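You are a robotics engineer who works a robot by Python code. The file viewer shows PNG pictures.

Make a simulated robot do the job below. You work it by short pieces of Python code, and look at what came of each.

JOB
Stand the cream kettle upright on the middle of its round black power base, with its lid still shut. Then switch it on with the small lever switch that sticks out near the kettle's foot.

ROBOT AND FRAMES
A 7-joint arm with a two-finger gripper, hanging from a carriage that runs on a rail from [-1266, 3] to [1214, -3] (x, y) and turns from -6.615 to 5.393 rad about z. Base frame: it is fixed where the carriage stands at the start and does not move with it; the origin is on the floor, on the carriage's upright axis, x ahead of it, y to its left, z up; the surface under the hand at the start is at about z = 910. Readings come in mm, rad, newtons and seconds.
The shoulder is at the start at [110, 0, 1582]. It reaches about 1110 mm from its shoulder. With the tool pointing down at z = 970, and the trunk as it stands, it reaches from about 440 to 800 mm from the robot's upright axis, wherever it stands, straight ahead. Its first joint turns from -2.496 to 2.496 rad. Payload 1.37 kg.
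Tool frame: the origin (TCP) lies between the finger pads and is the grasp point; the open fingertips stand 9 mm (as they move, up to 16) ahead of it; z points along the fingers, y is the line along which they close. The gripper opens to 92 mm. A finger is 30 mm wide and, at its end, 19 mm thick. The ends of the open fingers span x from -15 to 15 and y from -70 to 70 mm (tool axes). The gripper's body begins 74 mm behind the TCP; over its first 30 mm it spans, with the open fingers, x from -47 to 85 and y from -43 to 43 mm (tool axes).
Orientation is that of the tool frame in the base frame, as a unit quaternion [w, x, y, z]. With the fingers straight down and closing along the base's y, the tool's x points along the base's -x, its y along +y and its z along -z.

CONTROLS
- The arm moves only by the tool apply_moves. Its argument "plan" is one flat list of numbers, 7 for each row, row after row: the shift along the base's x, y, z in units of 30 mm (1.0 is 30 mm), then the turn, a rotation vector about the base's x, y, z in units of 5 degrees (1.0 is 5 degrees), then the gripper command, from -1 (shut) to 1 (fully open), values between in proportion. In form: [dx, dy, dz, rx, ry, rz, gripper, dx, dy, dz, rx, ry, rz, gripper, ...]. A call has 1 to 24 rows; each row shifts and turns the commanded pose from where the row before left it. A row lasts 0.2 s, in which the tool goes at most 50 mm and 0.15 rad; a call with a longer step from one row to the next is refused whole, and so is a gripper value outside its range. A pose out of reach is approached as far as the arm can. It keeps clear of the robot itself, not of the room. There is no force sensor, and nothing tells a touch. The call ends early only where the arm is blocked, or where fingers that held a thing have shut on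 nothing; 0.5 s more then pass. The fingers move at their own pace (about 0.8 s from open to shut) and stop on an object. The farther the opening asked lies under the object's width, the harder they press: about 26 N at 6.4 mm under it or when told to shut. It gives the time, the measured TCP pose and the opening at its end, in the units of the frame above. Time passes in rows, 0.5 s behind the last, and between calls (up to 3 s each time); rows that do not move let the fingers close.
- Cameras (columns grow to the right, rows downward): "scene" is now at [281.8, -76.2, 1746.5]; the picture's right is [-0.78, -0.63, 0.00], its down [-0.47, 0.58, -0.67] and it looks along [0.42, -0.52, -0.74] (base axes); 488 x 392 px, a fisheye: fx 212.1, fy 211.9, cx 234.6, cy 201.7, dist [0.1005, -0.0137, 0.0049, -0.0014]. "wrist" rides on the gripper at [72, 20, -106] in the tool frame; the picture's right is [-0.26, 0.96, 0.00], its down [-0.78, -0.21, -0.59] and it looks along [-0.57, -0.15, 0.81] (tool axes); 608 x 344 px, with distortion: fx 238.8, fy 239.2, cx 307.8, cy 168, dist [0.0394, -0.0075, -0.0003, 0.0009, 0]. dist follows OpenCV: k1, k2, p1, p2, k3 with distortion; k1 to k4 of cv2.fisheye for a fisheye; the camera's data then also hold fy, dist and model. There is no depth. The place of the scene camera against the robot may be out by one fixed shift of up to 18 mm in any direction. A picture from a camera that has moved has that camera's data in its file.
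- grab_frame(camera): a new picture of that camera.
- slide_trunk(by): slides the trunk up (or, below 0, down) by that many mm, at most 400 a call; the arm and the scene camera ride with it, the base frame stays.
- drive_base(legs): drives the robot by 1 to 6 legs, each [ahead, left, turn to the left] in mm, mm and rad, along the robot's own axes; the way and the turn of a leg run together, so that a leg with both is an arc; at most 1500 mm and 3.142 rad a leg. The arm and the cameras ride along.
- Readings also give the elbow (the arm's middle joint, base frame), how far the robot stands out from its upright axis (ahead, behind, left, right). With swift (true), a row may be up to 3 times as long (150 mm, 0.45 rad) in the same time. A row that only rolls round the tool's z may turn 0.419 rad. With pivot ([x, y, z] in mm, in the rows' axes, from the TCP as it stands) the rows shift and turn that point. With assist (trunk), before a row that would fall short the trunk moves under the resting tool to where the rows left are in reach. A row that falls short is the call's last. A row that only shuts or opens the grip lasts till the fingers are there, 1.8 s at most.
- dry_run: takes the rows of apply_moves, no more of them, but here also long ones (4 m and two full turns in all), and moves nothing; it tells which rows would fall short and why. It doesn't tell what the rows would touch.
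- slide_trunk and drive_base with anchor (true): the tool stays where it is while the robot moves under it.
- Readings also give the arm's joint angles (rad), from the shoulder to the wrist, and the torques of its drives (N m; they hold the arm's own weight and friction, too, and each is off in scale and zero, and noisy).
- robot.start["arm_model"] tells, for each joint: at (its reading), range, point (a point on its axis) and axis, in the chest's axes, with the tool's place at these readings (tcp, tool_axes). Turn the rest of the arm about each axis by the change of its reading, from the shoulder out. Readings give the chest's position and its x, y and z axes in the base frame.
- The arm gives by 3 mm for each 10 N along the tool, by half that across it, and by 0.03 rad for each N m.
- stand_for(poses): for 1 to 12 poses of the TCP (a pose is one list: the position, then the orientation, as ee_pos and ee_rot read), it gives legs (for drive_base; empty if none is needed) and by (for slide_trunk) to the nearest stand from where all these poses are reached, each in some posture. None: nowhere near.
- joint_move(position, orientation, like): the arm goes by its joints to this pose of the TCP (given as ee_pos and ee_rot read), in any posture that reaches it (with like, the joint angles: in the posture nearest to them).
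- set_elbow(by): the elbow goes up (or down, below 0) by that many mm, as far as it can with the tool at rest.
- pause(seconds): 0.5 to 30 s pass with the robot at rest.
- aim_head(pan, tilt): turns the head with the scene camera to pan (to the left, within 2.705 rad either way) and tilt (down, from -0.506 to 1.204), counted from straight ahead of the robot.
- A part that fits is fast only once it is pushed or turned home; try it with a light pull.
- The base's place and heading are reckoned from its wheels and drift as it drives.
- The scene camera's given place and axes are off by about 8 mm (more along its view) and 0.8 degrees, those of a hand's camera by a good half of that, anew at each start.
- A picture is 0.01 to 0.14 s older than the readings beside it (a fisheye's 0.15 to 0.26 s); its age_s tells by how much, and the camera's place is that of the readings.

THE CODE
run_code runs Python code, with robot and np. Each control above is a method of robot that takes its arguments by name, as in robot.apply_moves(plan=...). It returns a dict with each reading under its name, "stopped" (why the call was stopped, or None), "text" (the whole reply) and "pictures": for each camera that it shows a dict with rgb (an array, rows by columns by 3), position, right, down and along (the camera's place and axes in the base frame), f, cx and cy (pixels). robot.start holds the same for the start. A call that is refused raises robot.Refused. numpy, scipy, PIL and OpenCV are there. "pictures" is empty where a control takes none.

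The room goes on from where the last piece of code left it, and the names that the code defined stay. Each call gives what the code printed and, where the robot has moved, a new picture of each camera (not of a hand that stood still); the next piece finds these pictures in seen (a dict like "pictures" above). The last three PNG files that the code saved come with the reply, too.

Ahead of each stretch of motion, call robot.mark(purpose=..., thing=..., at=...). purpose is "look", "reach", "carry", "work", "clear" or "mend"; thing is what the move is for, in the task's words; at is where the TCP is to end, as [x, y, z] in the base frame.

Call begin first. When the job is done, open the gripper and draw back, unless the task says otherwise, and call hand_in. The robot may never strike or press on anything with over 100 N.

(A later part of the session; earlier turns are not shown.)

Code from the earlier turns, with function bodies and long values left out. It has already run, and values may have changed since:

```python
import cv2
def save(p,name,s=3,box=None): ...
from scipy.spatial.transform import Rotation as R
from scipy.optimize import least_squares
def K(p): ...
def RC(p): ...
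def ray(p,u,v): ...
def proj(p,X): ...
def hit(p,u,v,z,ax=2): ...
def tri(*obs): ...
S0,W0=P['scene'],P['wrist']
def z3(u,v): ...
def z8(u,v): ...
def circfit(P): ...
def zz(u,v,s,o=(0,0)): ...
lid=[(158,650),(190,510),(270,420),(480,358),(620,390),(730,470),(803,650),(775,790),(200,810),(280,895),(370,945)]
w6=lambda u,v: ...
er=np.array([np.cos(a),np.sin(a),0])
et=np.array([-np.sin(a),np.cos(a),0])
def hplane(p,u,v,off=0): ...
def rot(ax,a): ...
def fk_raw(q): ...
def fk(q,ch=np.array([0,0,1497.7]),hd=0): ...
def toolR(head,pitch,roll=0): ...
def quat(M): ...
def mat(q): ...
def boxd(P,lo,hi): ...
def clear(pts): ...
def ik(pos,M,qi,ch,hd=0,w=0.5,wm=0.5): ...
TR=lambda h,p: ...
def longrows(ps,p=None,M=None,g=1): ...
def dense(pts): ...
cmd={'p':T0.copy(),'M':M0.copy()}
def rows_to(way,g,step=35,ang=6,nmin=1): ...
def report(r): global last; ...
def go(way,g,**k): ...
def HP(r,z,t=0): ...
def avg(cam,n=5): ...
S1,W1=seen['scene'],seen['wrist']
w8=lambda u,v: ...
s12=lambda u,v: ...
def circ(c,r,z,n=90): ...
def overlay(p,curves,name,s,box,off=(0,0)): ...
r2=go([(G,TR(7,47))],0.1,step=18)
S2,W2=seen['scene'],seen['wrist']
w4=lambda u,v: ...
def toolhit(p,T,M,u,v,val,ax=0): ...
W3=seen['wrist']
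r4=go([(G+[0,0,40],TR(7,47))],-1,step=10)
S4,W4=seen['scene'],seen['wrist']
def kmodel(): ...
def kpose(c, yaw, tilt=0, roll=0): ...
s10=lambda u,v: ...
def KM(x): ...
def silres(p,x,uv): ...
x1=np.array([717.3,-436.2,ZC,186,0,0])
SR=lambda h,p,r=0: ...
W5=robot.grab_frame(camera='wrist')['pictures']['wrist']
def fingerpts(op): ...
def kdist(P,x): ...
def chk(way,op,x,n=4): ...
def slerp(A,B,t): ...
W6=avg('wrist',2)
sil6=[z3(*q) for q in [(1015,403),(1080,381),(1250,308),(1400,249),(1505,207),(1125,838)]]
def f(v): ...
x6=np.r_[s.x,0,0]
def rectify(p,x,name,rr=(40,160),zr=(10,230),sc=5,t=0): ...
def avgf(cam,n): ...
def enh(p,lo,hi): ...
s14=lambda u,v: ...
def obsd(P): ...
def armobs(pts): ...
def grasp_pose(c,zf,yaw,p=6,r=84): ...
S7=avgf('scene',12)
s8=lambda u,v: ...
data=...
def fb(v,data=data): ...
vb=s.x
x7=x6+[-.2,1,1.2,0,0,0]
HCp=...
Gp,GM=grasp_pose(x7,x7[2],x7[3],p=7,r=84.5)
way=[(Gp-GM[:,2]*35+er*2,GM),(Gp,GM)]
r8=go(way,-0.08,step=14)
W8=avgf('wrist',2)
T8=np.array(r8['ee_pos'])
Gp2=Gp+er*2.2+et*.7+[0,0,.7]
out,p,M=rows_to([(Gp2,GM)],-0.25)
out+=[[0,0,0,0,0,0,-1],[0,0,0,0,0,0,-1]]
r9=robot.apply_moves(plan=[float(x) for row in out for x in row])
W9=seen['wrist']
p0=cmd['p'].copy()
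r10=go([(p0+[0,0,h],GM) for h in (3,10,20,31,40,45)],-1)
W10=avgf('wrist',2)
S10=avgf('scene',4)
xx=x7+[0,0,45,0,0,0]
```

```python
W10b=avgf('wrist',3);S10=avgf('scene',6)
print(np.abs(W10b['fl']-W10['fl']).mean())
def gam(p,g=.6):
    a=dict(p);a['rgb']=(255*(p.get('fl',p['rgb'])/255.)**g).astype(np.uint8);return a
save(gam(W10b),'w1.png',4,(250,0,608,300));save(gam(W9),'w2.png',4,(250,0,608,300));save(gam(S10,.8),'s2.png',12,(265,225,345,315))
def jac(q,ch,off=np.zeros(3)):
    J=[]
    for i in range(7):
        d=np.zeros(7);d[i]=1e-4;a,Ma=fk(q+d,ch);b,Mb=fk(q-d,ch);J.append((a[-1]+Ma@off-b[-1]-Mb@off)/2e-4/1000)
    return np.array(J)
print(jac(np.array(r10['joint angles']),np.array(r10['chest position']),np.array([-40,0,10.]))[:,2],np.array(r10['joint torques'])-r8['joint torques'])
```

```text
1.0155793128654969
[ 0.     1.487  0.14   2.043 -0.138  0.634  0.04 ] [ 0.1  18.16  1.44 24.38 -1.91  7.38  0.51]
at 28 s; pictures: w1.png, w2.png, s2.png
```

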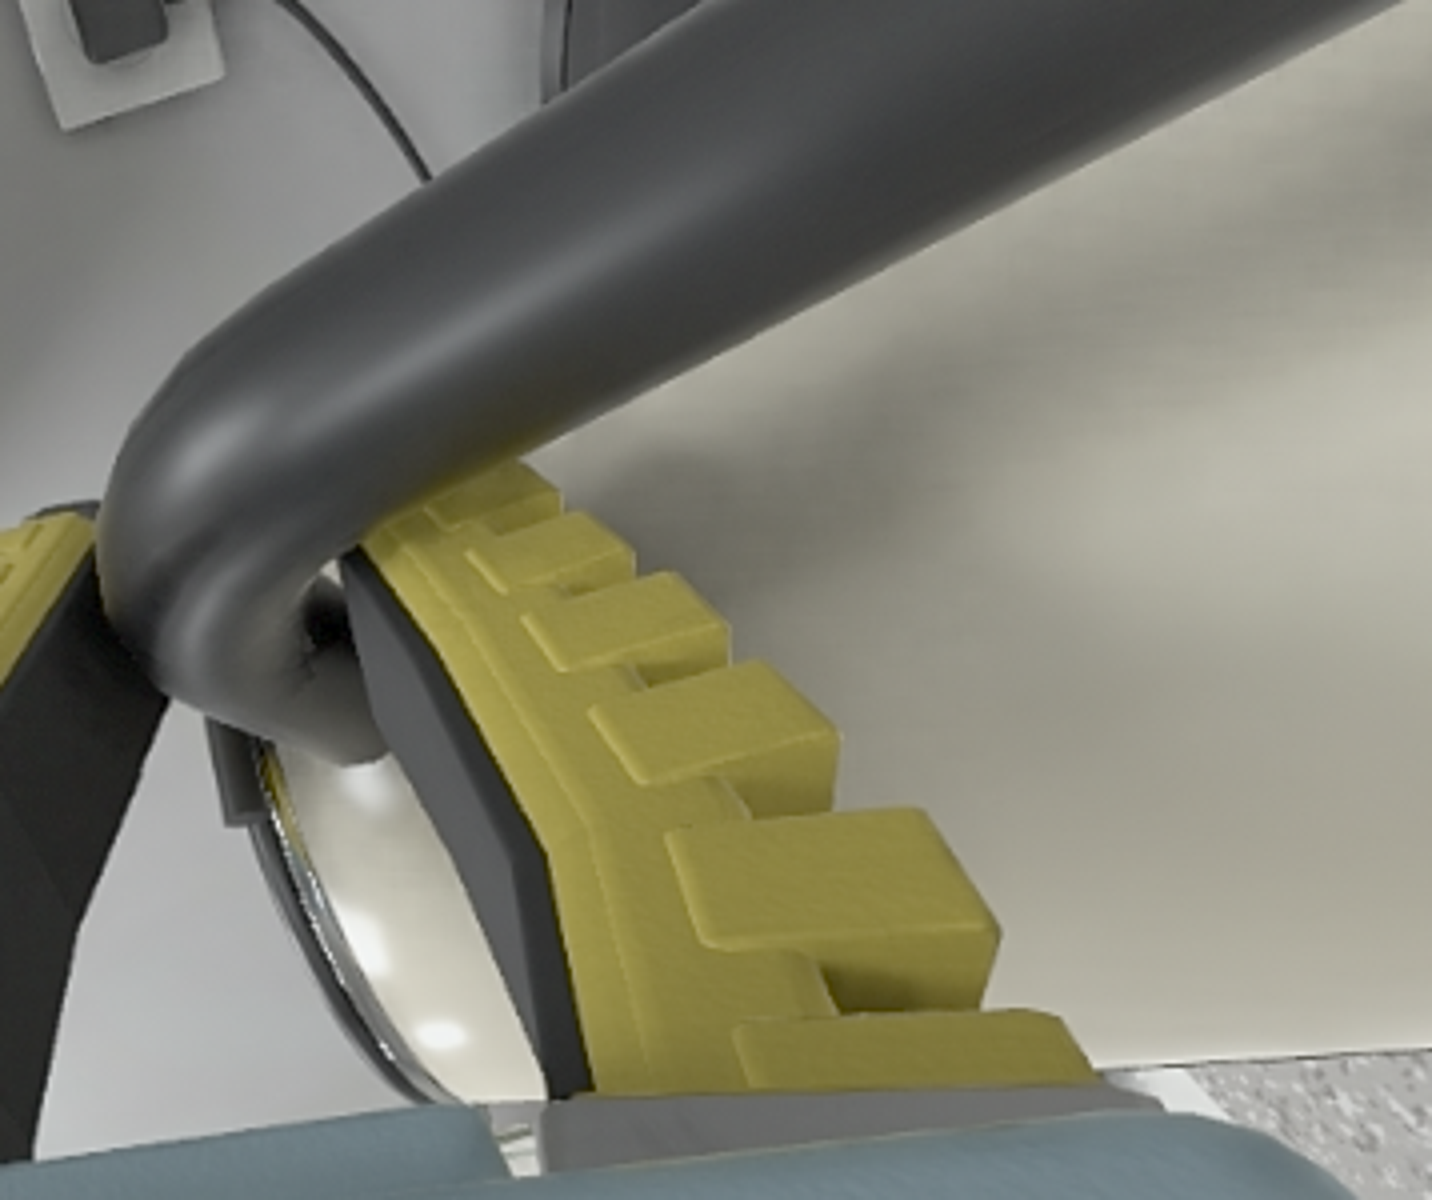

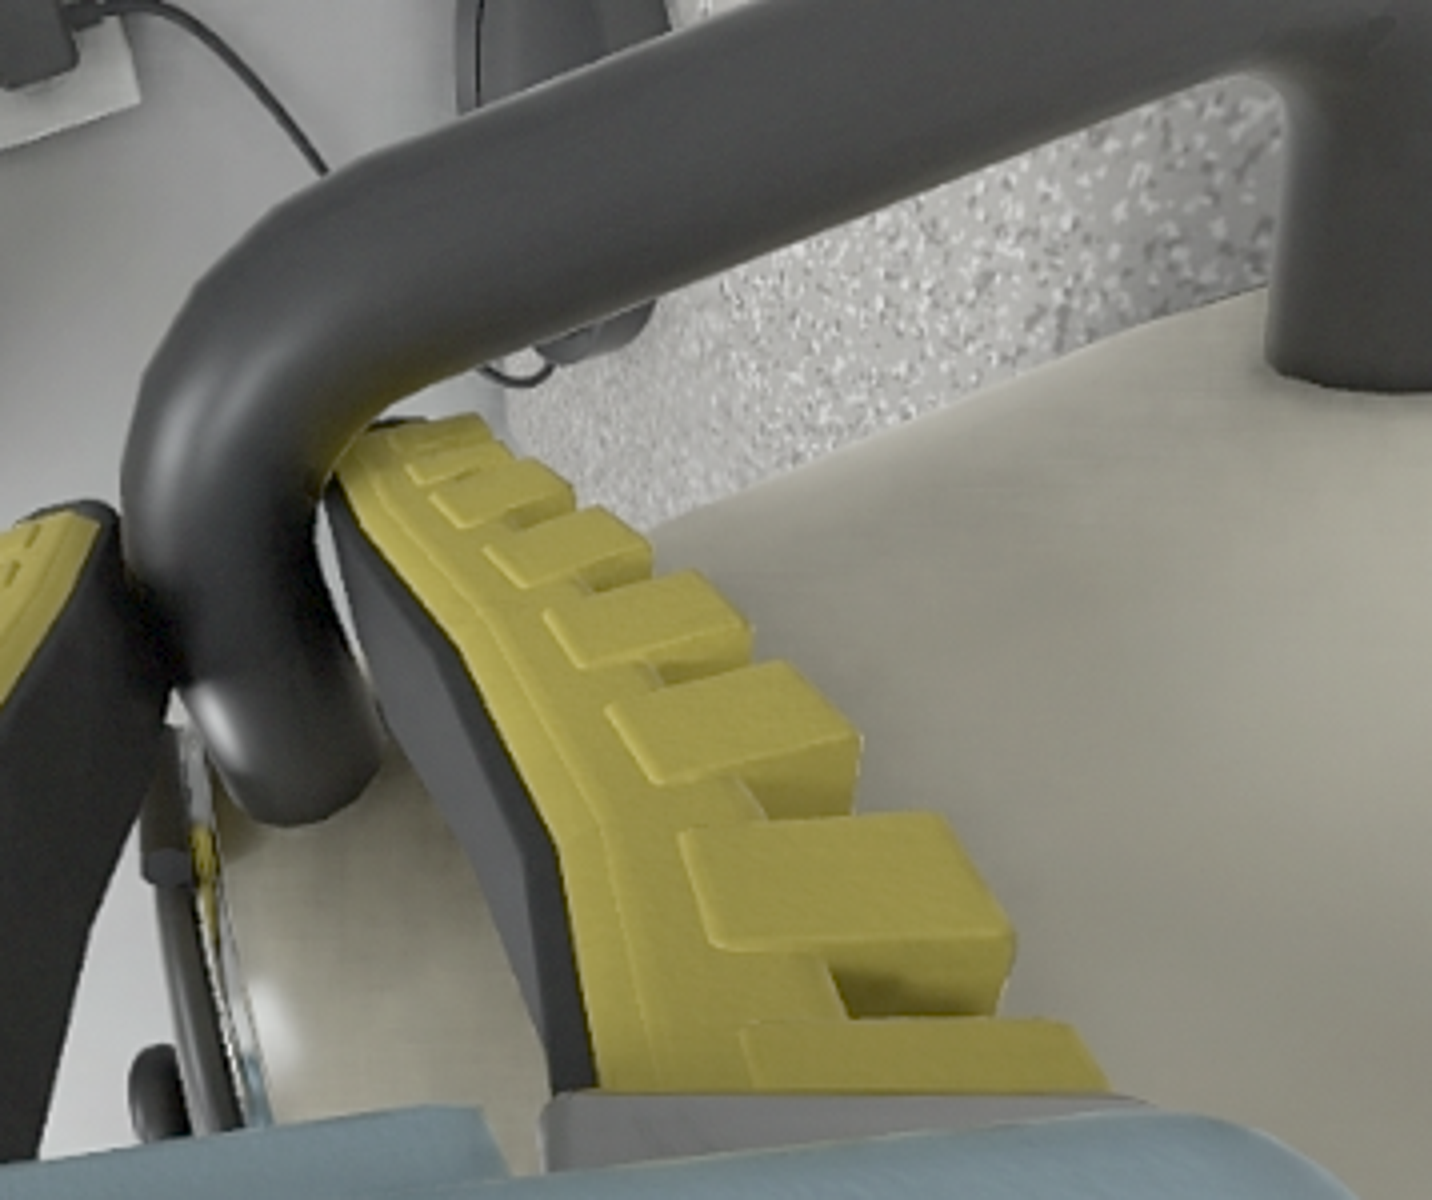

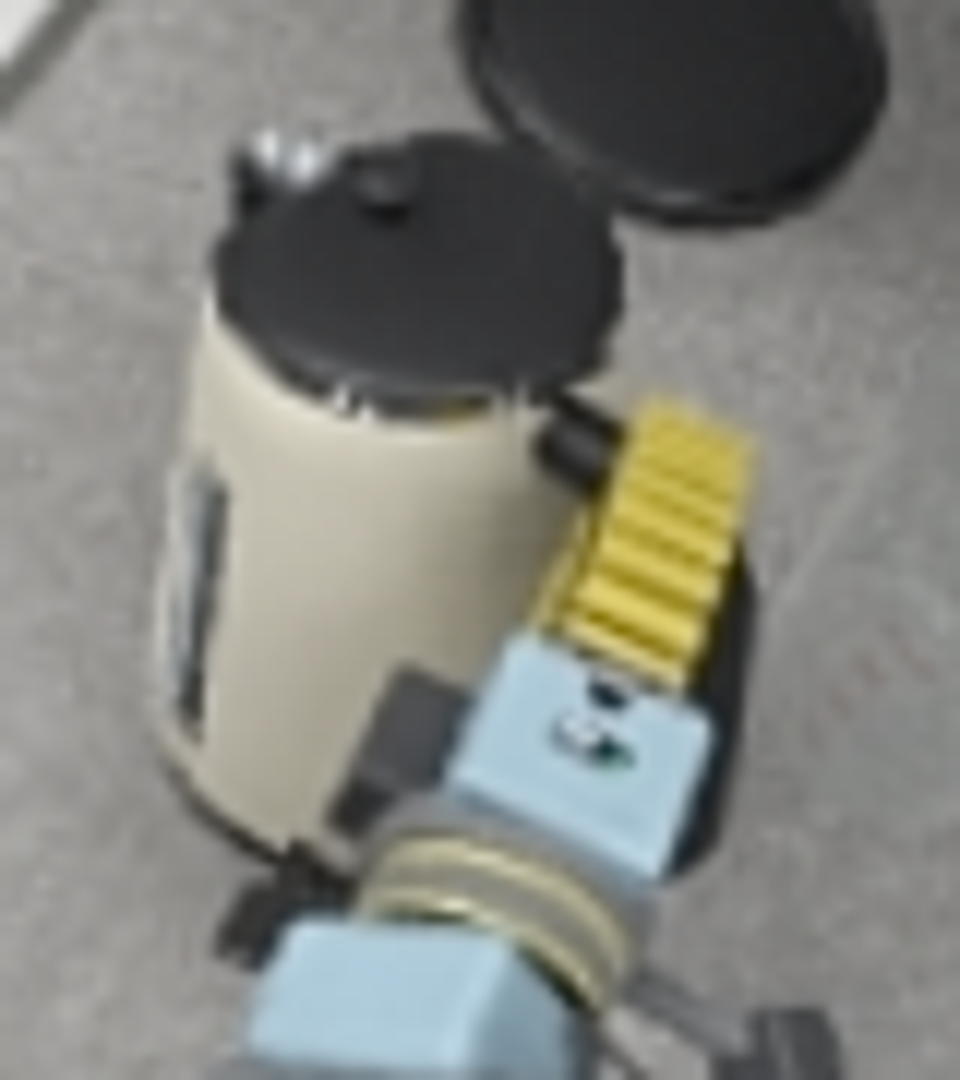

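```python
g4=lambda u,v: zz(u,v,4,(250,0))
def nrm(p,uv):
    n=cv2.undistortPointsIter(np.array(uv,float).reshape(-1,1,2),K(p),np.array(p['dist'],float),None,None,(3,100,1e-9)).reshape(-1,2)
    return np.c_[n,np.ones(len(n))]
def rays(p,n,he):
    Rc=RC(p);n=n*[1+he[6],1+he[6],1];d=n@(Rc@R.from_rotvec(np.radians(he[3:6])).as_matrix()).T
    return p['position']+Rc@he[:3],d/np.linalg.norm(d,axis=1)[:,None]
def krays(p,n,he,x):
    o,d=rays(p,n,he);Mk=KM(x);return Mk.T@(o-x[:3]),d@Mk
TT=np.linspace(40,450,411)
def prof(z,km): u=(np.clip(z,0,200)-100)/100;return km[0]+km[1]*u+km[2]*u*u
def r_body(o,d,km):
    X=o+TT[None,:,None]*d[:,None];return (np.hypot(X[...,0],X[...,1])-prof(X[...,2],km)).min(1)
def r_bar(o,d,km):
    a=np.array([km[3],0,160]);u=np.array([km[4],0,70])-a;n=np.cross(d,u);n/=np.linalg.norm(n,axis=1)[:,None];return abs(n@(a-o))-km[5]
def r_top(o,d,km):
    a=np.array([65,0,km[13]]);u=np.array([90,0,km[14]])-a;n=np.cross(d,u);n/=np.linalg.norm(n,axis=1)[:,None];return abs(n@(a-o))-km[5]
def r_pt(o,d,X): return np.cross(X-o,d[0])
CT=np.linspace(0,2*np.pi,1440)
def r_circ(o,d,c,r,z):
    C=np.c_[c[0]+r*np.cos(CT),c[1]+r*np.sin(CT),np.full(len(CT),z)]-o;out=[]
    for di in d:
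        i=np.argmin((C**2).sum(1)-(C@di)**2);n=np.cross(di,[-np.sin(CT[i]),np.cos(CT[i]),0]);out.append(C[i]@n/np.linalg.norm(n))
    return np.array(out)
def kres(kind,o,d,km):
    if kind=='body': return r_body(o,d,km)
    if kind=='bar': return r_bar(o,d,km)
    if kind=='top': return r_top(o,d,km)
    if kind=='hL': return r_pt(o,d,np.array([km[6],km[7],205]))
    if kind=='hR': return r_pt(o,d,np.array([km[6],-km[7],205]))
    if kind=='knob': return r_pt(o,d,np.array([km[8],0,km[9]]))
    if kind=='lid': return abs(r_circ(o,d,(0,0),km[10],km[11]))-km[12]
mk=lambda p,f,k,l:(p,k,nrm(p,[f(*q) for q in l]))
KA=[mk(W0,w6,'hL',[(250,398)]),mk(W0,w6,'hR',[(405,330)]),mk(W0,w6,'knob',[(505,815)]),mk(W0,w6,'lid',lid),
mk(W1,w6,'hL',[(542,1062)]),mk(W1,w6,'hR',[(730,1028)]),mk(W1,w6,'knob',[(701,1205)]),mk(W1,w6,'body',[(190,520),(295,880),(945,600),(912,370),(890,200)]),
mk(W1,w6,'bar',[(330,220),(513,180),(365,420),(558,370),(607,580)]),
mk(W2,w4,'hL',[(703,1012)]),mk(W2,w4,'hR',[(890,978)]),mk(W2,w4,'knob',[(854,1052)]),mk(W2,w4,'body',[(390,410),(420,520),(520,910),(1040,270),(1052,380)]),mk(W2,w4,'bar',[(425,40),(636,0),(450,200),(675,170),(487,440),(722,400)])]
KB=[(W6,'body',nrm(W6,sil6)),mk(W6,z3,'hL',[(893,448)]),mk(W6,z3,'hR',[(898,508)]),mk(W6,z3,'knob',[(893,680)]),mk(W6,z3,'bar',[(1100,80),(1238,27),(1100,217),(1240,161),(1400,97)]),mk(W6,z3,'top',[(1010,395),(995,350),(900,405)])]
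KC=[mk(W9,g4,'body',[(660,525),(850,452),(1050,365),(1255,292)]),mk(W9,g4,'bar',[(455,121),(680,35),(765,0),(480,362),(670,294),(900,203),(1150,104)]),mk(W9,g4,'hR',[(168,868)]),mk(W9,g4,'knob',[(160,1095)]),mk(W9,g4,'top',[(335,600),(190,725)])]
KD=[mk(W10b,g4,'body',[(490,1101),(540,1099),(1110,1069),(1270,1057),(1425,1047)]),mk(W10b,g4,'bar',[(430,182),(540,106),(700,3),(560,435),(800,310),(1100,157),(1390,8)]),mk(W10b,g4,'hR',[(250,818)]),mk(W10b,g4,'lid',[(258,880),(300,965),(350,1045),(400,1098)])]
PT=[[(W0,z3(1197,295)),(W1,w6(1097,335)),(W2,w4(1165,250)),(W3,w4(1158,188)),(W4,w4(1130,82)),(W5,w4(1100,125))],
[(W0,zz(130,200,6,(100,135))),(W1,w8(378,1018))],
[(W0,z3(766,828)),(W1,w6(75,1048)),(W5,w4(380,571))],[(W0,z3(807,594)),(W1,w6(123,733)),(W3,w4(392,509))],
[(W6,z3(779,108)),(W9,z3(740,117)),(W10b,g4(66,130))],[(W6,z3(885,72)),(W9,z3(856,77)),(W10b,g4(226,80))]]
PT=[[(p,nrm(p,[q])) for p,q in l] for l in PT]
BD=[(p,k,nrm(p,uv)) for p,k,uv in data]
def trires(l,he):
    od=[rays(p,n,he) for p,n in l];A=sum(np.eye(3)-np.outer(d[0],d[0]) for o,d in od);b=sum((np.eye(3)-np.outer(d[0],d[0]))@o for o,d in od);X=np.linalg.solve(A,b)
    return X,np.concatenate([r_pt(o,d,X)/np.hypot(1,np.linalg.norm(X-o)/350) for o,d in od])
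def bres(vb,he,BD):
    o_=[]
    for p,k,n in BD:
        r,z={'foot':(vb[2],vb[3]),'top':(vb[4],vb[5]),'in':(vb[6],vb[7])}[k];o,d=rays(p,n,he);o_.append(r_circ(o,d,vb[:2],r,z)*.7)
    return np.concatenate(o_)
km0=np.array([73,-11,-2,126,131,11.5,65.3,14.6,-13.5,226,59.5,203,2.2,183,185])
def fall(v):
    he,km,xa,xb,xc,vb=v[:7],v[7:22],np.r_[v[22:26],0,0],np.r_[v[26:30],0,0],v[30:36],v[36:44]
    o_=[kres(k,*krays(p,n,he,x),km) for l,x in ((KA,xa),(KB,xb),(KC,xc)) for p,k,n in l]
    tr=[trires(l,he) for l in PT];o_+=[t[1] for t in tr]+[bres(vb,he,BD)]
    o_+=[he/[4,4,5,.5,.5,.5,.01],(km-km0)/np.r_[[6]*12,.5,6,6],(xc-xb)/[1.5,1.5,1.5,1,.3,.3],[xa[2]-xb[2],(tr[0][0][2]-tr[1][0][2])/2,(tr[0][0][2]-vb[3])/2]]
    return np.concatenate(o_)
v0=np.r_[np.zeros(7),km0,x1[:4],x6[:4],x7,vb]
s=least_squares(lambda d:fall(v0+(d-1)),np.ones(44),diff_step=1e-3,loss='soft_l1',max_nfev=30);v=v0+s.x-1
he,km,vb2=v[:7],v[7:22],v[36:44]
print('he',he,'\nkm',km,'\n',v[22:36],'\nbase',vb2,'rms',np.sqrt(np.mean(s.fun**2)),np.abs(s.fun).max());print([trires(l,he)[0] for l in PT])
```

```text
he [-1.478  1.373  5.651 -0.26  -0.049 -0.024 -0.009] 
km [ 71.86  -10.972  -0.901 123.849 130.648  11.601  62.636  14.284 -12.549
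 227.906  57.446 207.391   2.178 184.727 185.032] 
 [ 719.785 -437.856  903.469  186.646  636.114 -442.133  903.473  186.454
  637.409 -442.287  904.035  186.694   -0.11    -0.299] 
base [ 620.097 -792.902   91.959  907.377   91.885  927.36    81.835  919.549] rms 0.4960609747803036 1.8420630162478329
[array([ 819.628, -276.091,  909.544]), array([ 822.675, -901.359,  908.188]), array([1262.639, -746.887,  950.473]), array([1034.188, -627.885,  867.675]), array([ 584.536, -909.39 , 1161.271]), array([ 581.554, -897.117, 1079.315])]
at 28 s; pictures: none, as the robot has not moved
```

```python
def fixcam(p):
    a=dict(p);Rc=RC(p);a['position']=p['position']+Rc@he[:3];Rn=Rc@R.from_rotvec(np.radians(he[3:6])).as_matrix()
    a['right'],a['down'],a['along']=Rn.T;a['f']=p['f']/(1+he[6]);a['fy']=p['fy']/(1+he[6]);return a
ZF=5.
HCp=np.array([[r,0,z] for r,z in [(60,184),(95,185.5),(108,182),(119,174),(124,160),(130.5,70),(127,55),(115,48),(78,39)]])
HC=np.vstack([np.linspace(a,b,12) for a,b in zip(HCp[:-1],HCp[1:])])
def kcurves(x):
    a=np.radians(-59);u=np.array([np.cos(a),np.sin(a),0]);v_=np.array([-np.sin(a),np.cos(a),0])
    cs=[circ((0,0),59.5,207),circ((0,0),78,ZF),circ((0,0),prof(75,km),75),circ((0,0),prof(150,km),150),HCp,np.array([u*r+v_*t+[0,0,35] for r,t in [(102,11),(129,11),(129,-11),(102,-11),(102,11)]]),np.array([[-12.5,0,215],[-12.5,0,228]]),np.array([[-50,30,204],[-80,0,206],[-50,-30,204]])]
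    return [C@KM(x).T+x[:3] for C in cs]
def fitk(KD,xi,w=1e-3):
    s=least_squares(lambda d:np.r_[np.concatenate([kres(k,*krays(p,n,he,xi+d-1),km) for p,k,n in KD]),w*(d-1)],np.ones(6),diff_step=1e-3)
    print('res',s.fun[:-6].round(1),'sd',np.sqrt(np.diag(np.linalg.inv(s.jac.T@s.jac)))*.4);return xi+s.x-1
x10=fitk(KD,np.array([580,-455,935,165,15,0.]));print(x10)
F=kcurves(x10)[1];print('lowest',F[F[:,2].argmin()],'axis',KM(x10)[:,2],np.degrees(np.arccos(KM(x10)[2,2])))
T10=np.array(r10['ee_pos']);M10=mat(r10['ee_rot']);print((kcurves(x10)[4]-T10)@M10)
xb=np.r_[v[30:34],0,0]
overlay(gam(S7,.8),kcurves(xb)+[circ(vb2,92,908),circ(vb2,92,927)],'a.png',10,(255,205,350,315))
overlay(gam(S10,.8),kcurves(x10)+[circ(vb2,92,908),circ(vb2,92,927)],'b.png',10,(255,205,350,315))
overlay(fixcam(gam(W10b)),kcurves(x10),'c.png',3,(200,0,608,344))
```

```text
res [-1.2 -1.   0.2  0.1  0.2 -0.2  0.2  0.2  0.6  0.  -0.3 -0.6 -0.6 -2.7
  0.8 -1.6 -0.7 -0.2 -1.3] sd [1.472 0.793 0.273 0.358 0.538 0.201]
[ 582.296 -458.807  930.687  158.484   16.891   -2.143]
lowest [ 649.519 -494.364  912.636] axis [ 0.256 -0.141  0.956] 17.022524946243788
[[-23.847   7.924  17.176]
 [  5.298  -1.457   0.153]
 [ 17.06   -1.     -6.381]
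 [ 28.176   4.282 -12.172]
 [ 35.622  16.752 -15.343]
 [ 61.882 102.722 -23.198]
 [ 62.397 118.089 -22.268]
 [ 53.902 127.607 -16.768]
 [ 24.804 144.728   0.843]]
at 28 s; pictures: a.png, b.png, c.png
```

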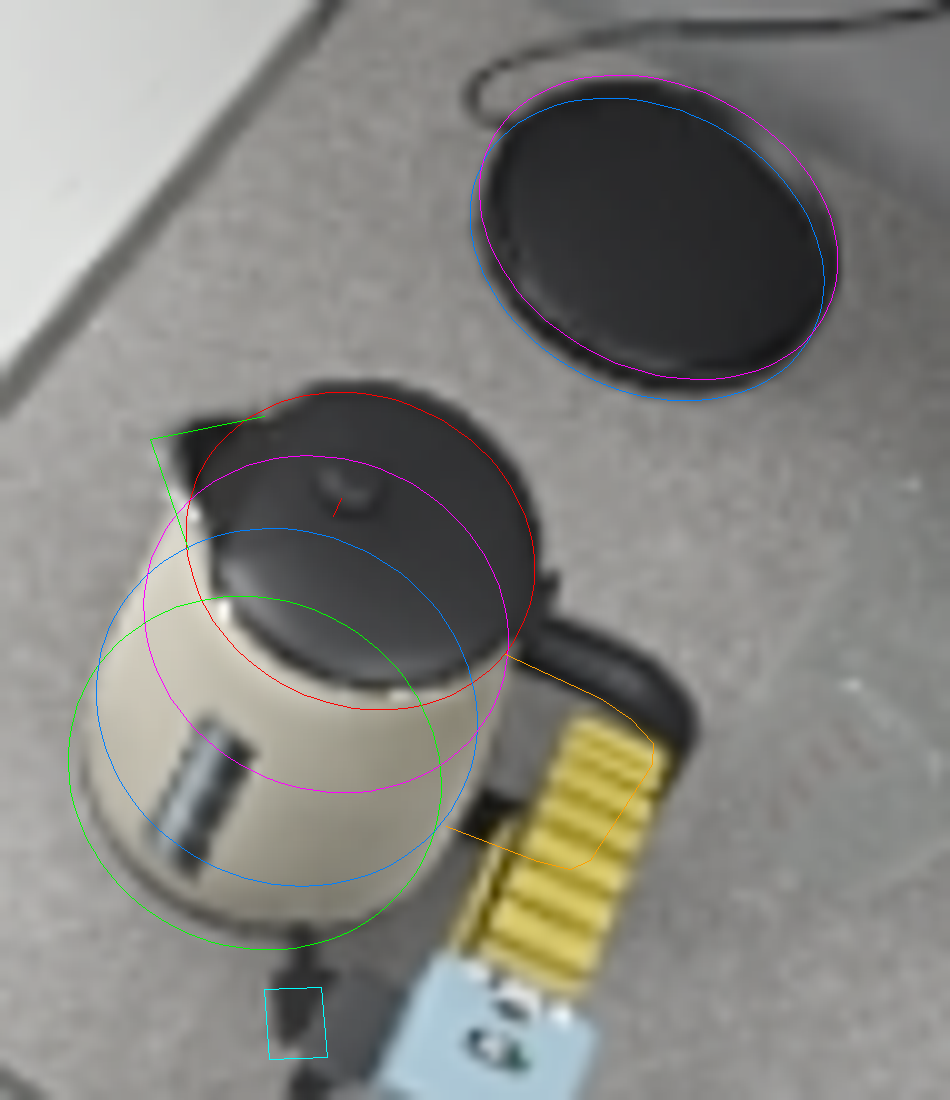

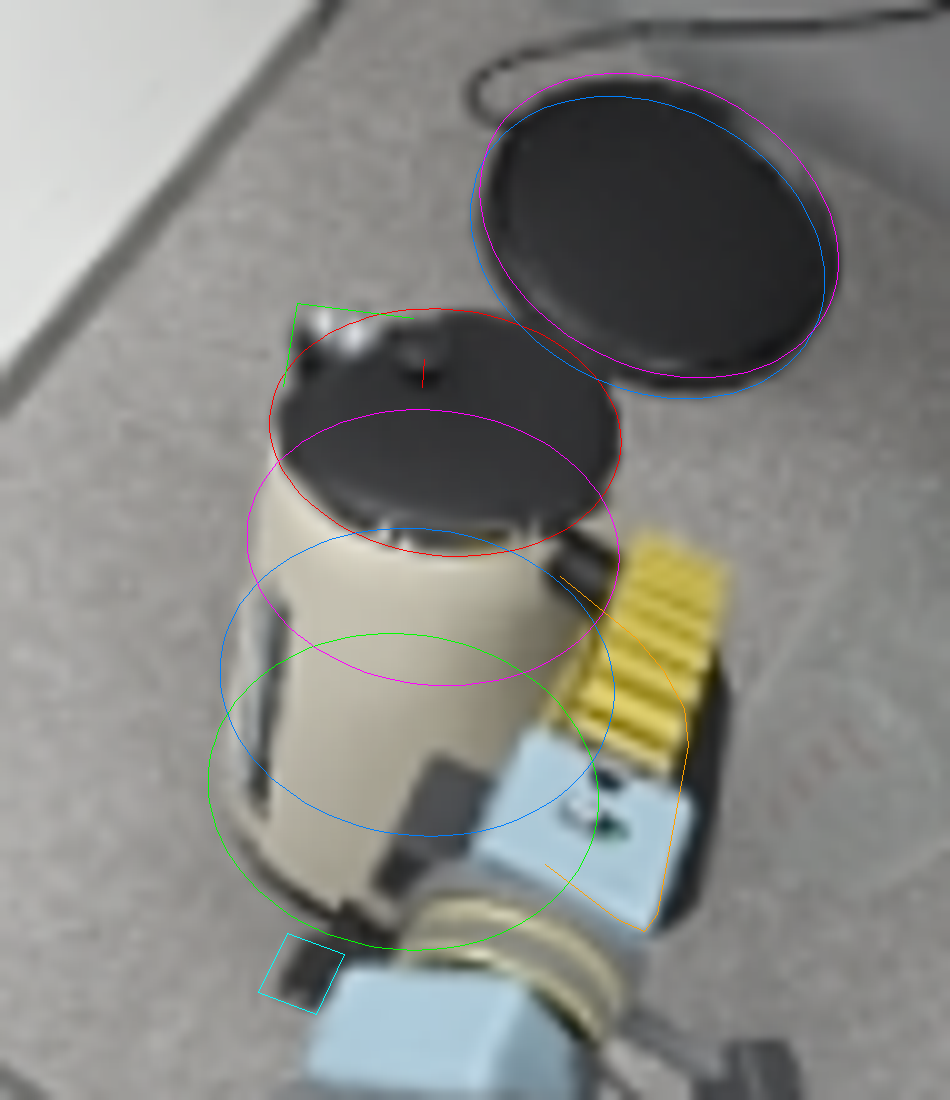

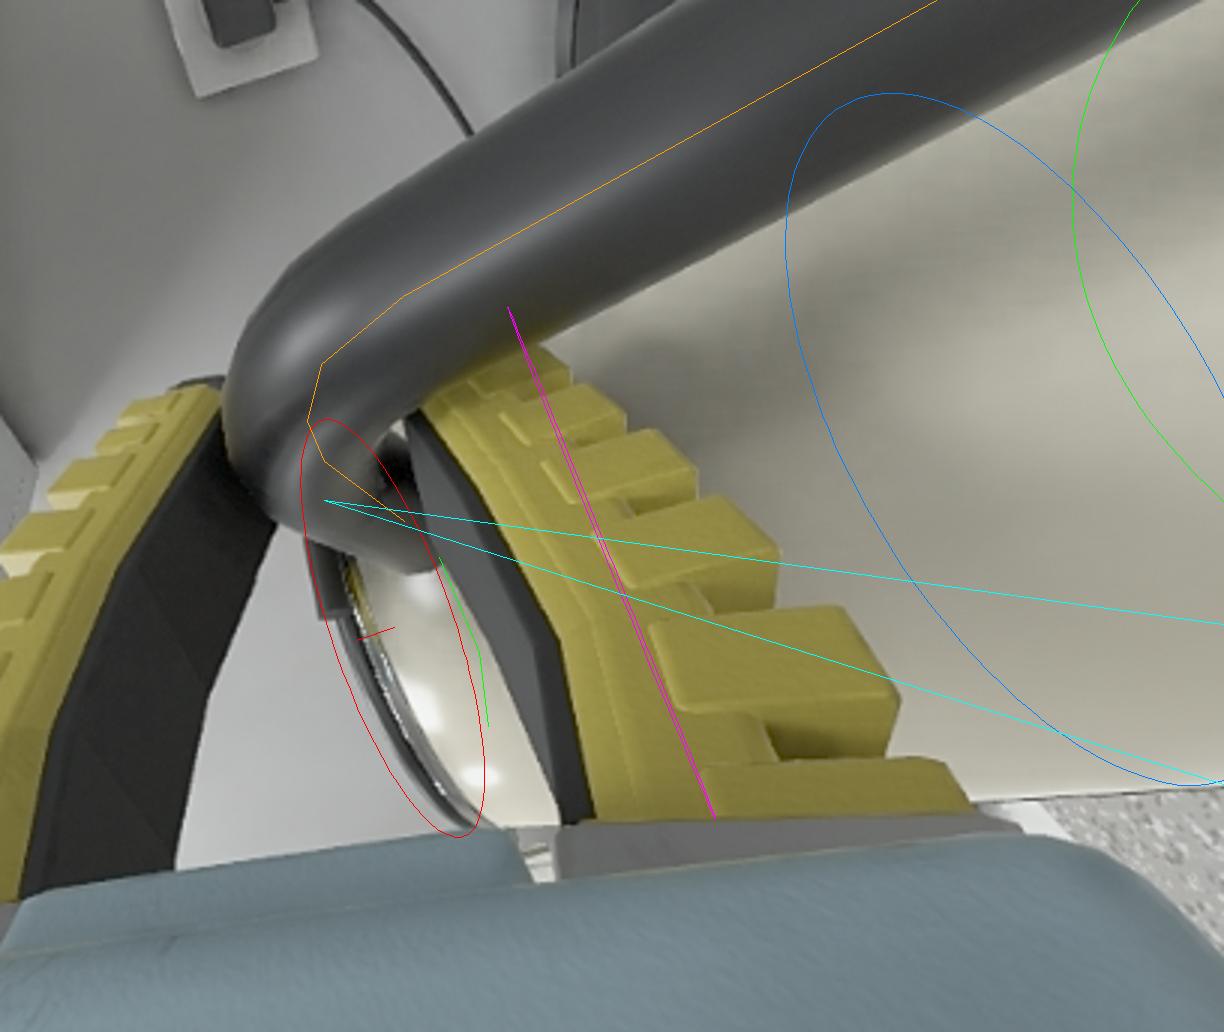

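```python
print('load first try',np.linalg.lstsq(jac(np.array(r4['joint angles']),np.array(r4['chest position']))[3:6,2:],(np.array(r4['joint torques'])-r2['joint torques'])[3:6],rcond=None)[0])
kax=KM(x10)[:,2];tax=np.cross([0,0,1.],kax);tax/=np.linalg.norm(tax)
p0,M0c=cmd['p'].copy(),cmd['M'].copy()
sm=lambda t: t*t*(3-2*t)
robot.mark(purpose='carry',thing='cream kettle',at=[571.,-718.,1100.])
r11=go([(p0+np.array([12,0,32])*sm(t),rot(tax,np.radians(2*sm(t)))@M0c) for t in np.linspace(0,1,7)[1:]],-1)
W11=avgf('wrist',2);S11=avgf('scene',4)
def carried(x,ra,rb):
    Ma,Mb=mat(ra['ee_rot']),mat(rb['ee_rot']);D=Mb@Ma.T;c=np.array(rb['ee_pos'])+D@(x[:3]-ra['ee_pos']);e=R.from_matrix(D@KM(x)).as_euler('ZYX',degrees=True);return np.r_[c,e[0]%360,-e[1],e[2]]
x11=carried(x10,r10,r11);print(x11)
save(gam(W11),'w1.png',4,(250,0,608,300))
overlay(gam(S11,.8),kcurves(x11),'b.png',10,(255,205,350,315))
```

```text
load first try [3.555]
t: 28.9
ee_pos: [554.7, -451.7, 1142.0]
ee_rot: [0.037, -0.049, 0.747, -0.662]
opening: 18.2
joint angles: [0.979, -0.126, -0.131, 0.641, -0.609, -0.243, -1.316]
joint torques: [-1.14, 25.47, 4.8, 29.97, -0.79, 10.52, 0.12]
elbow: [465.0, -11.6, 1068.3]
out of reach, approached as far as the arm can: row 3 (row 3: joint 4 at its end (1 is at the shoulder); short by 8.0 mm and 0.017 rad)
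joints allow a turn about the tool's z of: [4.887, -2.094]
trunk travel left (down, up): [-415.0, 166.0]
robot x, y, heading: [299.0, -3.1, -0.001]
stands out: [352.0, 140.0, 183.0, 472.0]
chest position: [300.4, -1.4, 1497.8]
chest axes: [[1.0, 0.0, -0.0003], [0.0, 1.0, 0.0006], [0.0003, -0.0006, 1.0]]
head pan, tilt: [-0.89, 0.834]
stopped None
clear [336. 254.] err [ -5.315  -0.11  -23.333] [-1.09  -1.215  0.186]
[ 585.959 -460.409  938.428  158.43    16.969   -1.918]
at 29 s; pictures: scene, wrist, w1.png, b.png
```

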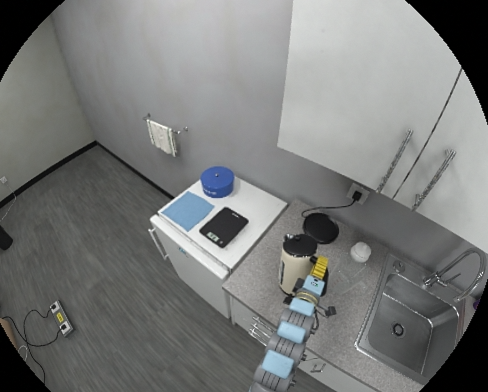

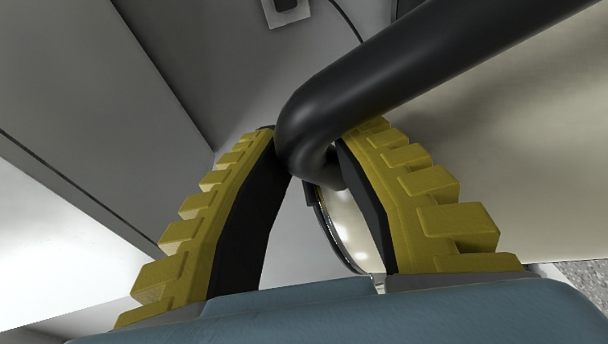

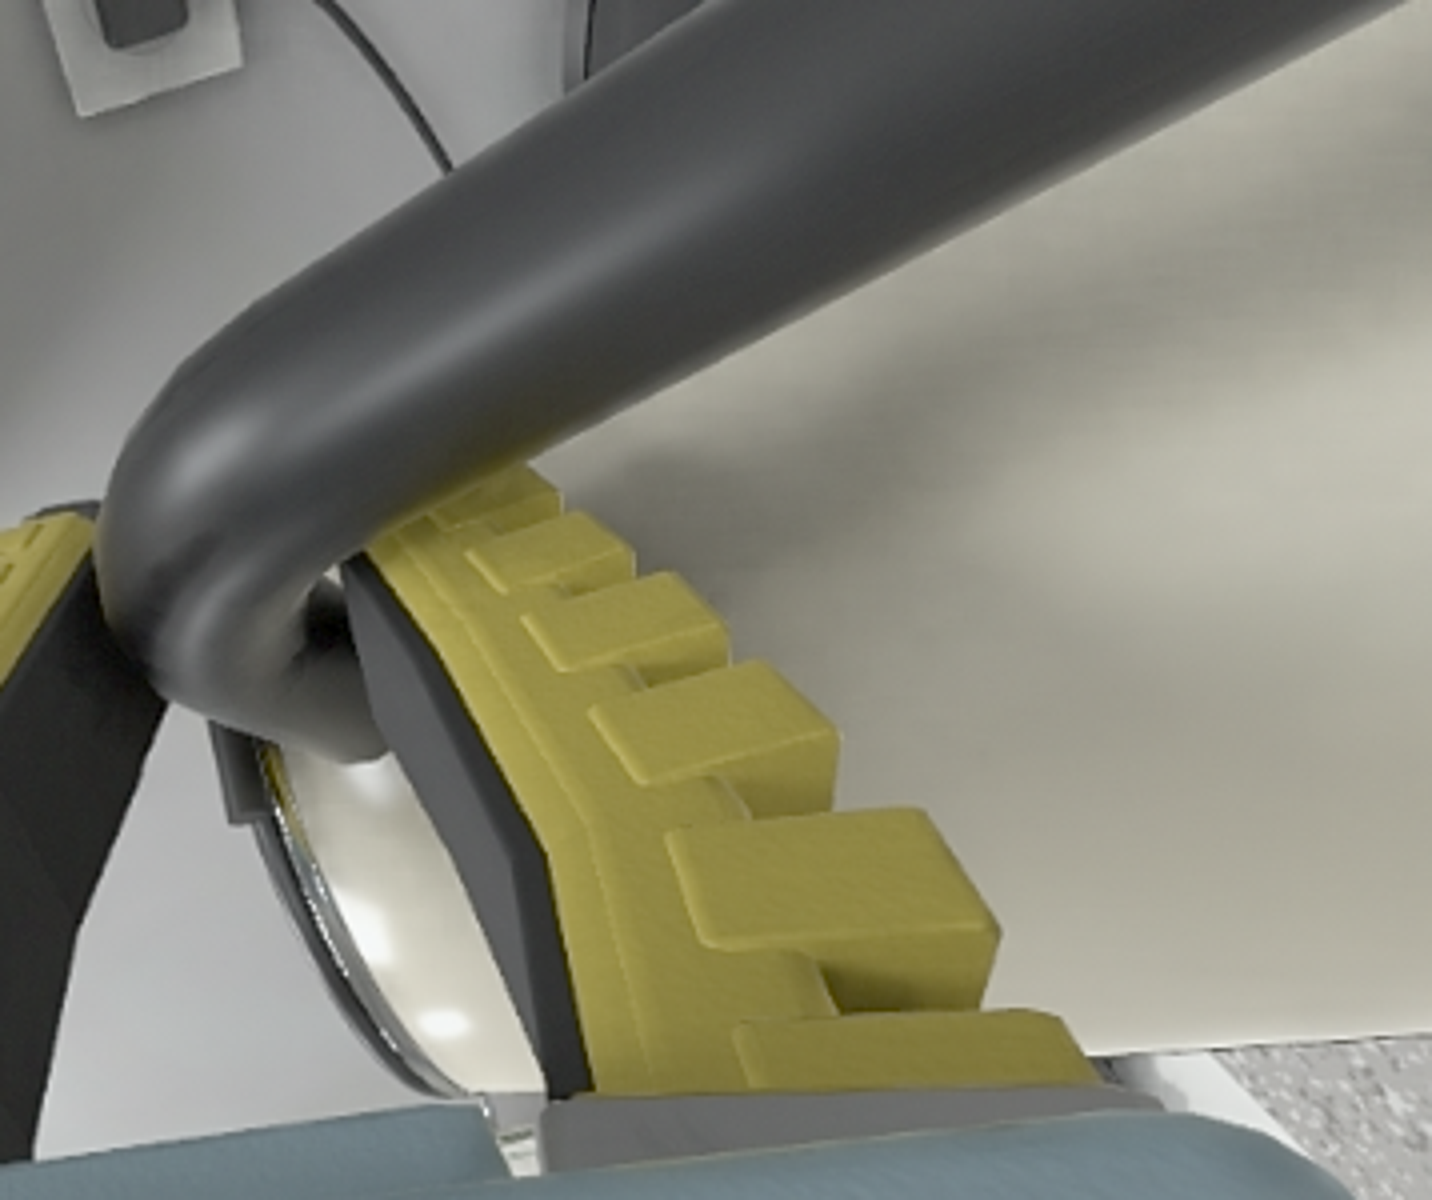

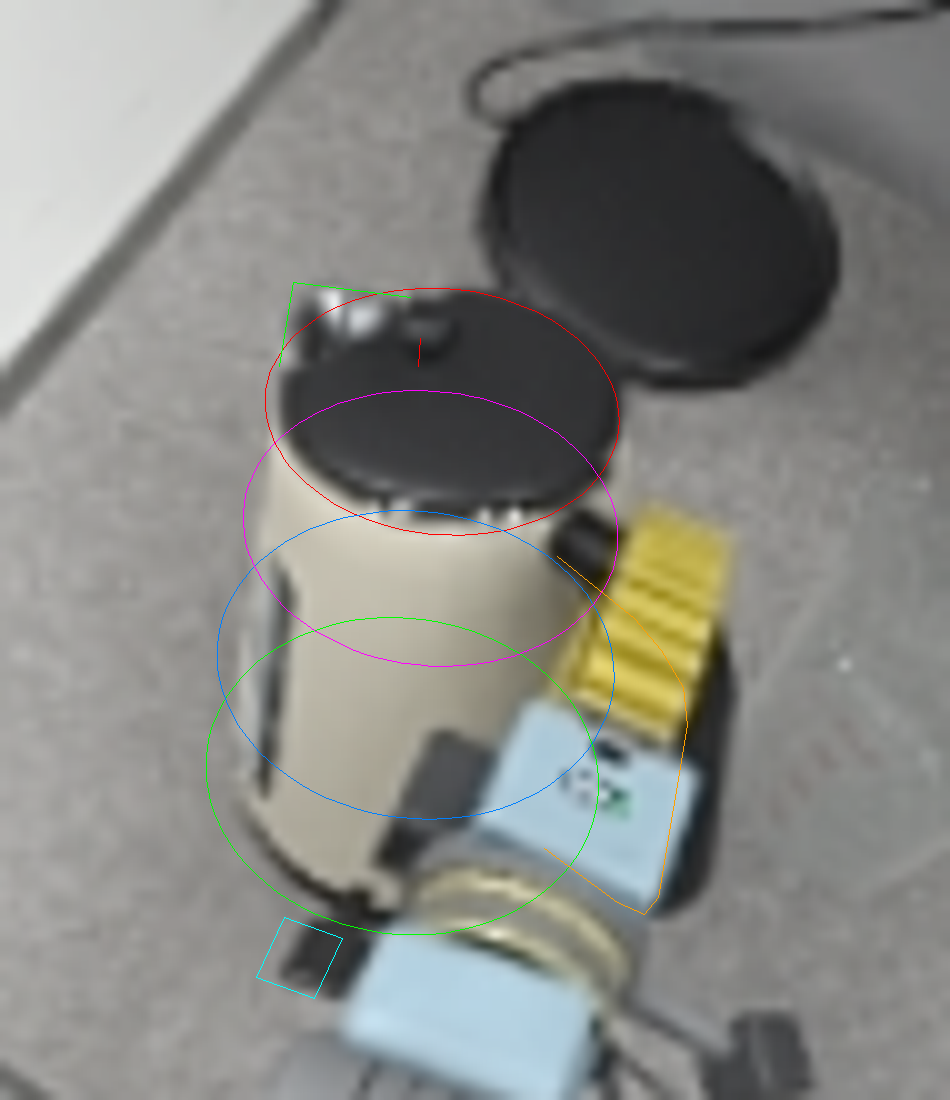

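```python
W11=seen['wrist']
KD=[mk(W11,g4,'body',[(490,1094),(540,1092),(1100,1057),(1270,1046),(1425,1034)]),mk(W11,g4,'bar',[(452,172),(705,3),(535,460),(1400,8)]),mk(W11,g4,'hR',[(254,816)]),mk(W11,g4,'lid',[(263,878),(305,962),(355,1040),(410,1096)])]
x11=fitk(KD,x11,w=.05);print(x11)
cmd.update(p=np.array(r11['ee_pos']),M=mat(r11['ee_rot']))
def kpts(x):
    cs=[circ((0,0),prof(z,km),z,40) for z in (ZF,30,70,110,150,207)]+[HC+o for o in ([11,0,0],[0,11,0],[0,-11,0],[0,0,-11])]
    return np.vstack([np.vstack(cs)@KM(x).T+x[:3]]+kcurves(x)[5:])
def held(x,r,p,M): return carried(x,r,{'ee_pos':p,'ee_rot':quat(M)})
def lowest(x): F=circ((0,0),77.5,ZF,360)@KM(x).T+x[:3];return F[F[:,2].argmin()]
BC=vb2[:2].copy()
Mend=rot([0,0,1],np.radians(-3.5))@rot(tax,np.radians(1.5))@cmd['M']
xe=held(x11,r11,cmd['p'],Mend);lo=lowest(xe);nd=(lo-xe[:3])[:2];nd/=np.linalg.norm(nd)
pend=cmd['p']+np.r_[BC+nd*66,940]-lo;print('end',pend,xe)
P0=cmd['p'].copy();C1=np.array([640,-545,1162.]);C2=np.array([640,-650,pend[2]+3])
bz=lambda t:(1-t)**3*P0+3*t*(1-t)**2*C1+3*t*t*(1-t)*C2+t**3*pend
way=[(bz(sm(t)),rot([0,0,1],np.radians(-3.5*sm(t)))@rot(tax,np.radians(1.5*sm(min(1,2*t))))@cmd['M']) for t in np.linspace(0,1,18)[1:]]
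q=np.array(r11['joint angles']);ch=np.array(r11['chest position'])
for p,M in way:
    x=held(x11,r11,p,M);Pk=kpts(x);q,e=ik(p,M,q,ch,w=.5,wm=.3);pts=fk(q,ch)[0]
    print(p.round(),'low',lowest(x).round(),'k-jug',obsd(Pk).min().round(),'ymin',Pk[:,1].min().round(),'hand',obsd(fingerpts(18)@M.T+p).min().round(),'arm',round(armobs(pts)),q.round(2),round(e,1))
out,_,_=rows_to(way,-1,step=45);print(len(out),robot.dry_run(plan=[float(x) for r_ in out for x in r_])['text'])
```

```text
res [-1.4 -1.1 -0.1  0.2  0.3 -0.1  0.3  0.8 -0.9 -0.7 -2.6  0.4 -1.5 -0.8
 -0.2 -1.7] sd [1.585 0.841 0.279 0.449 0.583 0.211]
[ 583.037 -461.448  938.129  157.111   16.981   -1.201]
end [ 589.153 -779.618 1164.451] [ 577.873 -460.298  937.426  153.661   18.473   -1.366]
[ 557. -454. 1143.] low [ 653. -498.  921.] k-jug 49.0 ymin -551.0 hand 108.0 arm 211 [ 0.97 -0.12 -0.13  0.64 -0.62 -0.24 -1.31] 0.0
[ 564. -462. 1144.] low [ 659. -506.  922.] k-jug 50.0 ymin -559.0 hand 109.0 arm 208 [ 0.97 -0.11 -0.13  0.63 -0.63 -0.25 -1.31] 0.0
[ 574. -475. 1147.] low [ 668. -518.  924.] k-jug 52.0 ymin -572.0 hand 110.0 arm 203 [ 0.97 -0.09 -0.14  0.62 -0.64 -0.25 -1.32] 0.0
[ 586. -492. 1150.] low [ 679. -535.  927.] k-jug 54.0 ymin -589.0 hand 113.0 arm 196 [ 0.98 -0.07 -0.14  0.61 -0.65 -0.26 -1.32] 0.0
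[ 597. -512. 1153.] low [ 689. -556.  929.] k-jug 59.0 ymin -609.0 hand 107.0 arm 189 [ 1.   -0.05 -0.14  0.59 -0.66 -0.26 -1.33] 0.0
[ 608. -535. 1156.] low [ 698. -579.  932.] k-jug 58.0 ymin -633.0 hand 98.0 arm 181 [ 1.02 -0.02 -0.13  0.57 -0.66 -0.26 -1.33] 0.0
[ 616. -560. 1159.] low [ 706. -605.  934.] k-jug 53.0 ymin -659.0 hand 91.0 arm 172 [ 1.05  0.   -0.13  0.55 -0.66 -0.26 -1.33] 0.0
[ 621. -588. 1161.] low [ 710. -632.  936.] k-jug 50.0 ymin -686.0 hand 85.0 arm 163 [ 1.09  0.03 -0.13  0.53 -0.65 -0.26 -1.32] 0.0
[ 624. -616. 1163.] low [ 712. -661.  938.] k-jug 49.0 ymin -716.0 hand 82.0 arm 153 [ 1.13  0.05 -0.12  0.5  -0.63 -0.25 -1.31] 0.0
[ 623. -646. 1164.] low [ 711. -691.  940.] k-jug 49.0 ymin -745.0 hand 80.0 arm 143 [ 1.17  0.08 -0.11  0.48 -0.61 -0.24 -1.29] 0.0
[ 619. -674. 1165.] low [ 708. -720.  940.] k-jug 51.0 ymin -774.0 hand 80.0 arm 134 [ 1.2   0.1  -0.1   0.45 -0.6  -0.23 -1.28] 0.0
[ 614. -702. 1165.] low [ 702. -748.  941.] k-jug 62.0 ymin -802.0 hand 81.0 arm 127 [ 1.24  0.12 -0.09  0.42 -0.58 -0.22 -1.26] 0.0
[ 607. -727. 1165.] low [ 695. -773.  941.] k-jug 77.0 ymin -827.0 hand 82.0 arm 120 [ 1.26  0.14 -0.08  0.4  -0.56 -0.21 -1.24] 0.0
[ 601. -748. 1165.] low [ 688. -795.  941.] k-jug 86.0 ymin -849.0 hand 83.0 arm 113 [ 1.29  0.16 -0.07  0.37 -0.55 -0.2  -1.21] 0.0
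[ 595. -765. 1165.] low [ 682. -812.  940.] k-jug 78.0 ymin -866.0 hand 84.0 arm 107 [ 1.3   0.18 -0.06  0.35 -0.54 -0.19 -1.2 ] 0.0
[ 591. -776. 1165.] low [ 678. -823.  940.] k-jug 73.0 ymin -877.0 hand 86.0 arm 104 [ 1.31  0.19 -0.05  0.34 -0.54 -0.18 -1.18] 0.0
[ 589. -780. 1164.] low [ 677. -827.  940.] k-jug 72.0 ymin -881.0 hand 87.0 arm 103 [ 1.31  0.19 -0.05  0.34 -0.53 -0.18 -1.18] 0.0
17 every row is in reach
at 29 s; pictures: scene, wrist
```

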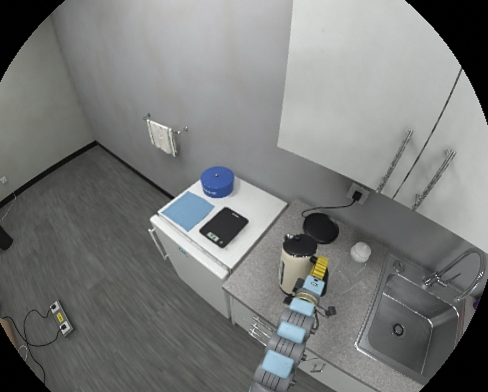

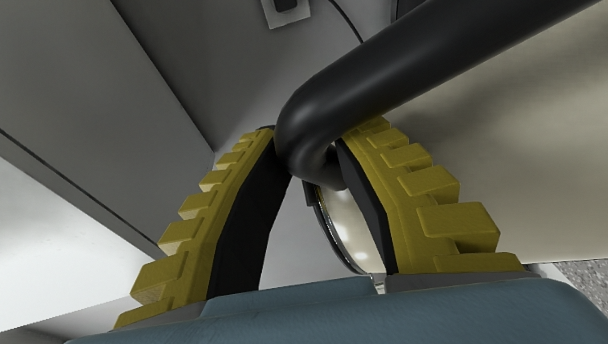

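```python
pend=pend+[3,4,0]
way=[(bz(sm(t)),rot([0,0,1],np.radians(-3*sm(t)))@rot(tax,np.radians(1.5*sm(min(1,2*t))))@cmd['M']) for t in np.linspace(0,1,18)[1:]]
robot.mark(purpose='carry',thing='cream kettle',at=[539.,-753.,1100.])
r12=go(way,-1,step=45)
W12=avgf('wrist',2);S12=avgf('scene',4)
x12=carried(x11,r11,r12);print(x12)
save(gam(W12),'w1.png',4,(250,0,608,300))
overlay(gam(S12,.8),kcurves(x12)+[circ(vb2,92,908),circ(vb2,92,927)],'b.png',12,(285,180,375,280))
```

```text
t: 32.6
ee_pos: [591.9, -773.8, 1164.8]
ee_rot: [0.014, -0.037, 0.754, -0.655]
opening: 18.2
joint angles: [1.316, 0.188, -0.056, 0.342, -0.508, -0.182, -1.218]
joint torques: [-0.16, 50.06, 1.27, 32.16, -0.85, 10.23, 0.04]
elbow: [522.2, -317.3, 1133.0]
joints allow a turn about the tool's z of: [4.363, -2.618]
trunk travel left (down, up): [-415.0, 166.0]
robot x, y, heading: [299.0, -3.1, -0.001]
stands out: [352.0, 140.0, 101.0, 795.0]
chest position: [300.9, -0.1, 1498.9]
chest axes: [[1.0, 0.0, -0.0004], [0.0, 1.0, 0.001], [0.0004, -0.001, 1.0]]
head pan, tilt: [-0.89, 0.834]
stopped None
clear [205. 223.] err [-0.253  1.818  0.349] [ 0.292 -0.176  0.212]
[ 615.802 -781.065  960.258  154.487   18.442   -1.724]
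at 33 s; pictures: scene, wrist, w1.png, b.png
```

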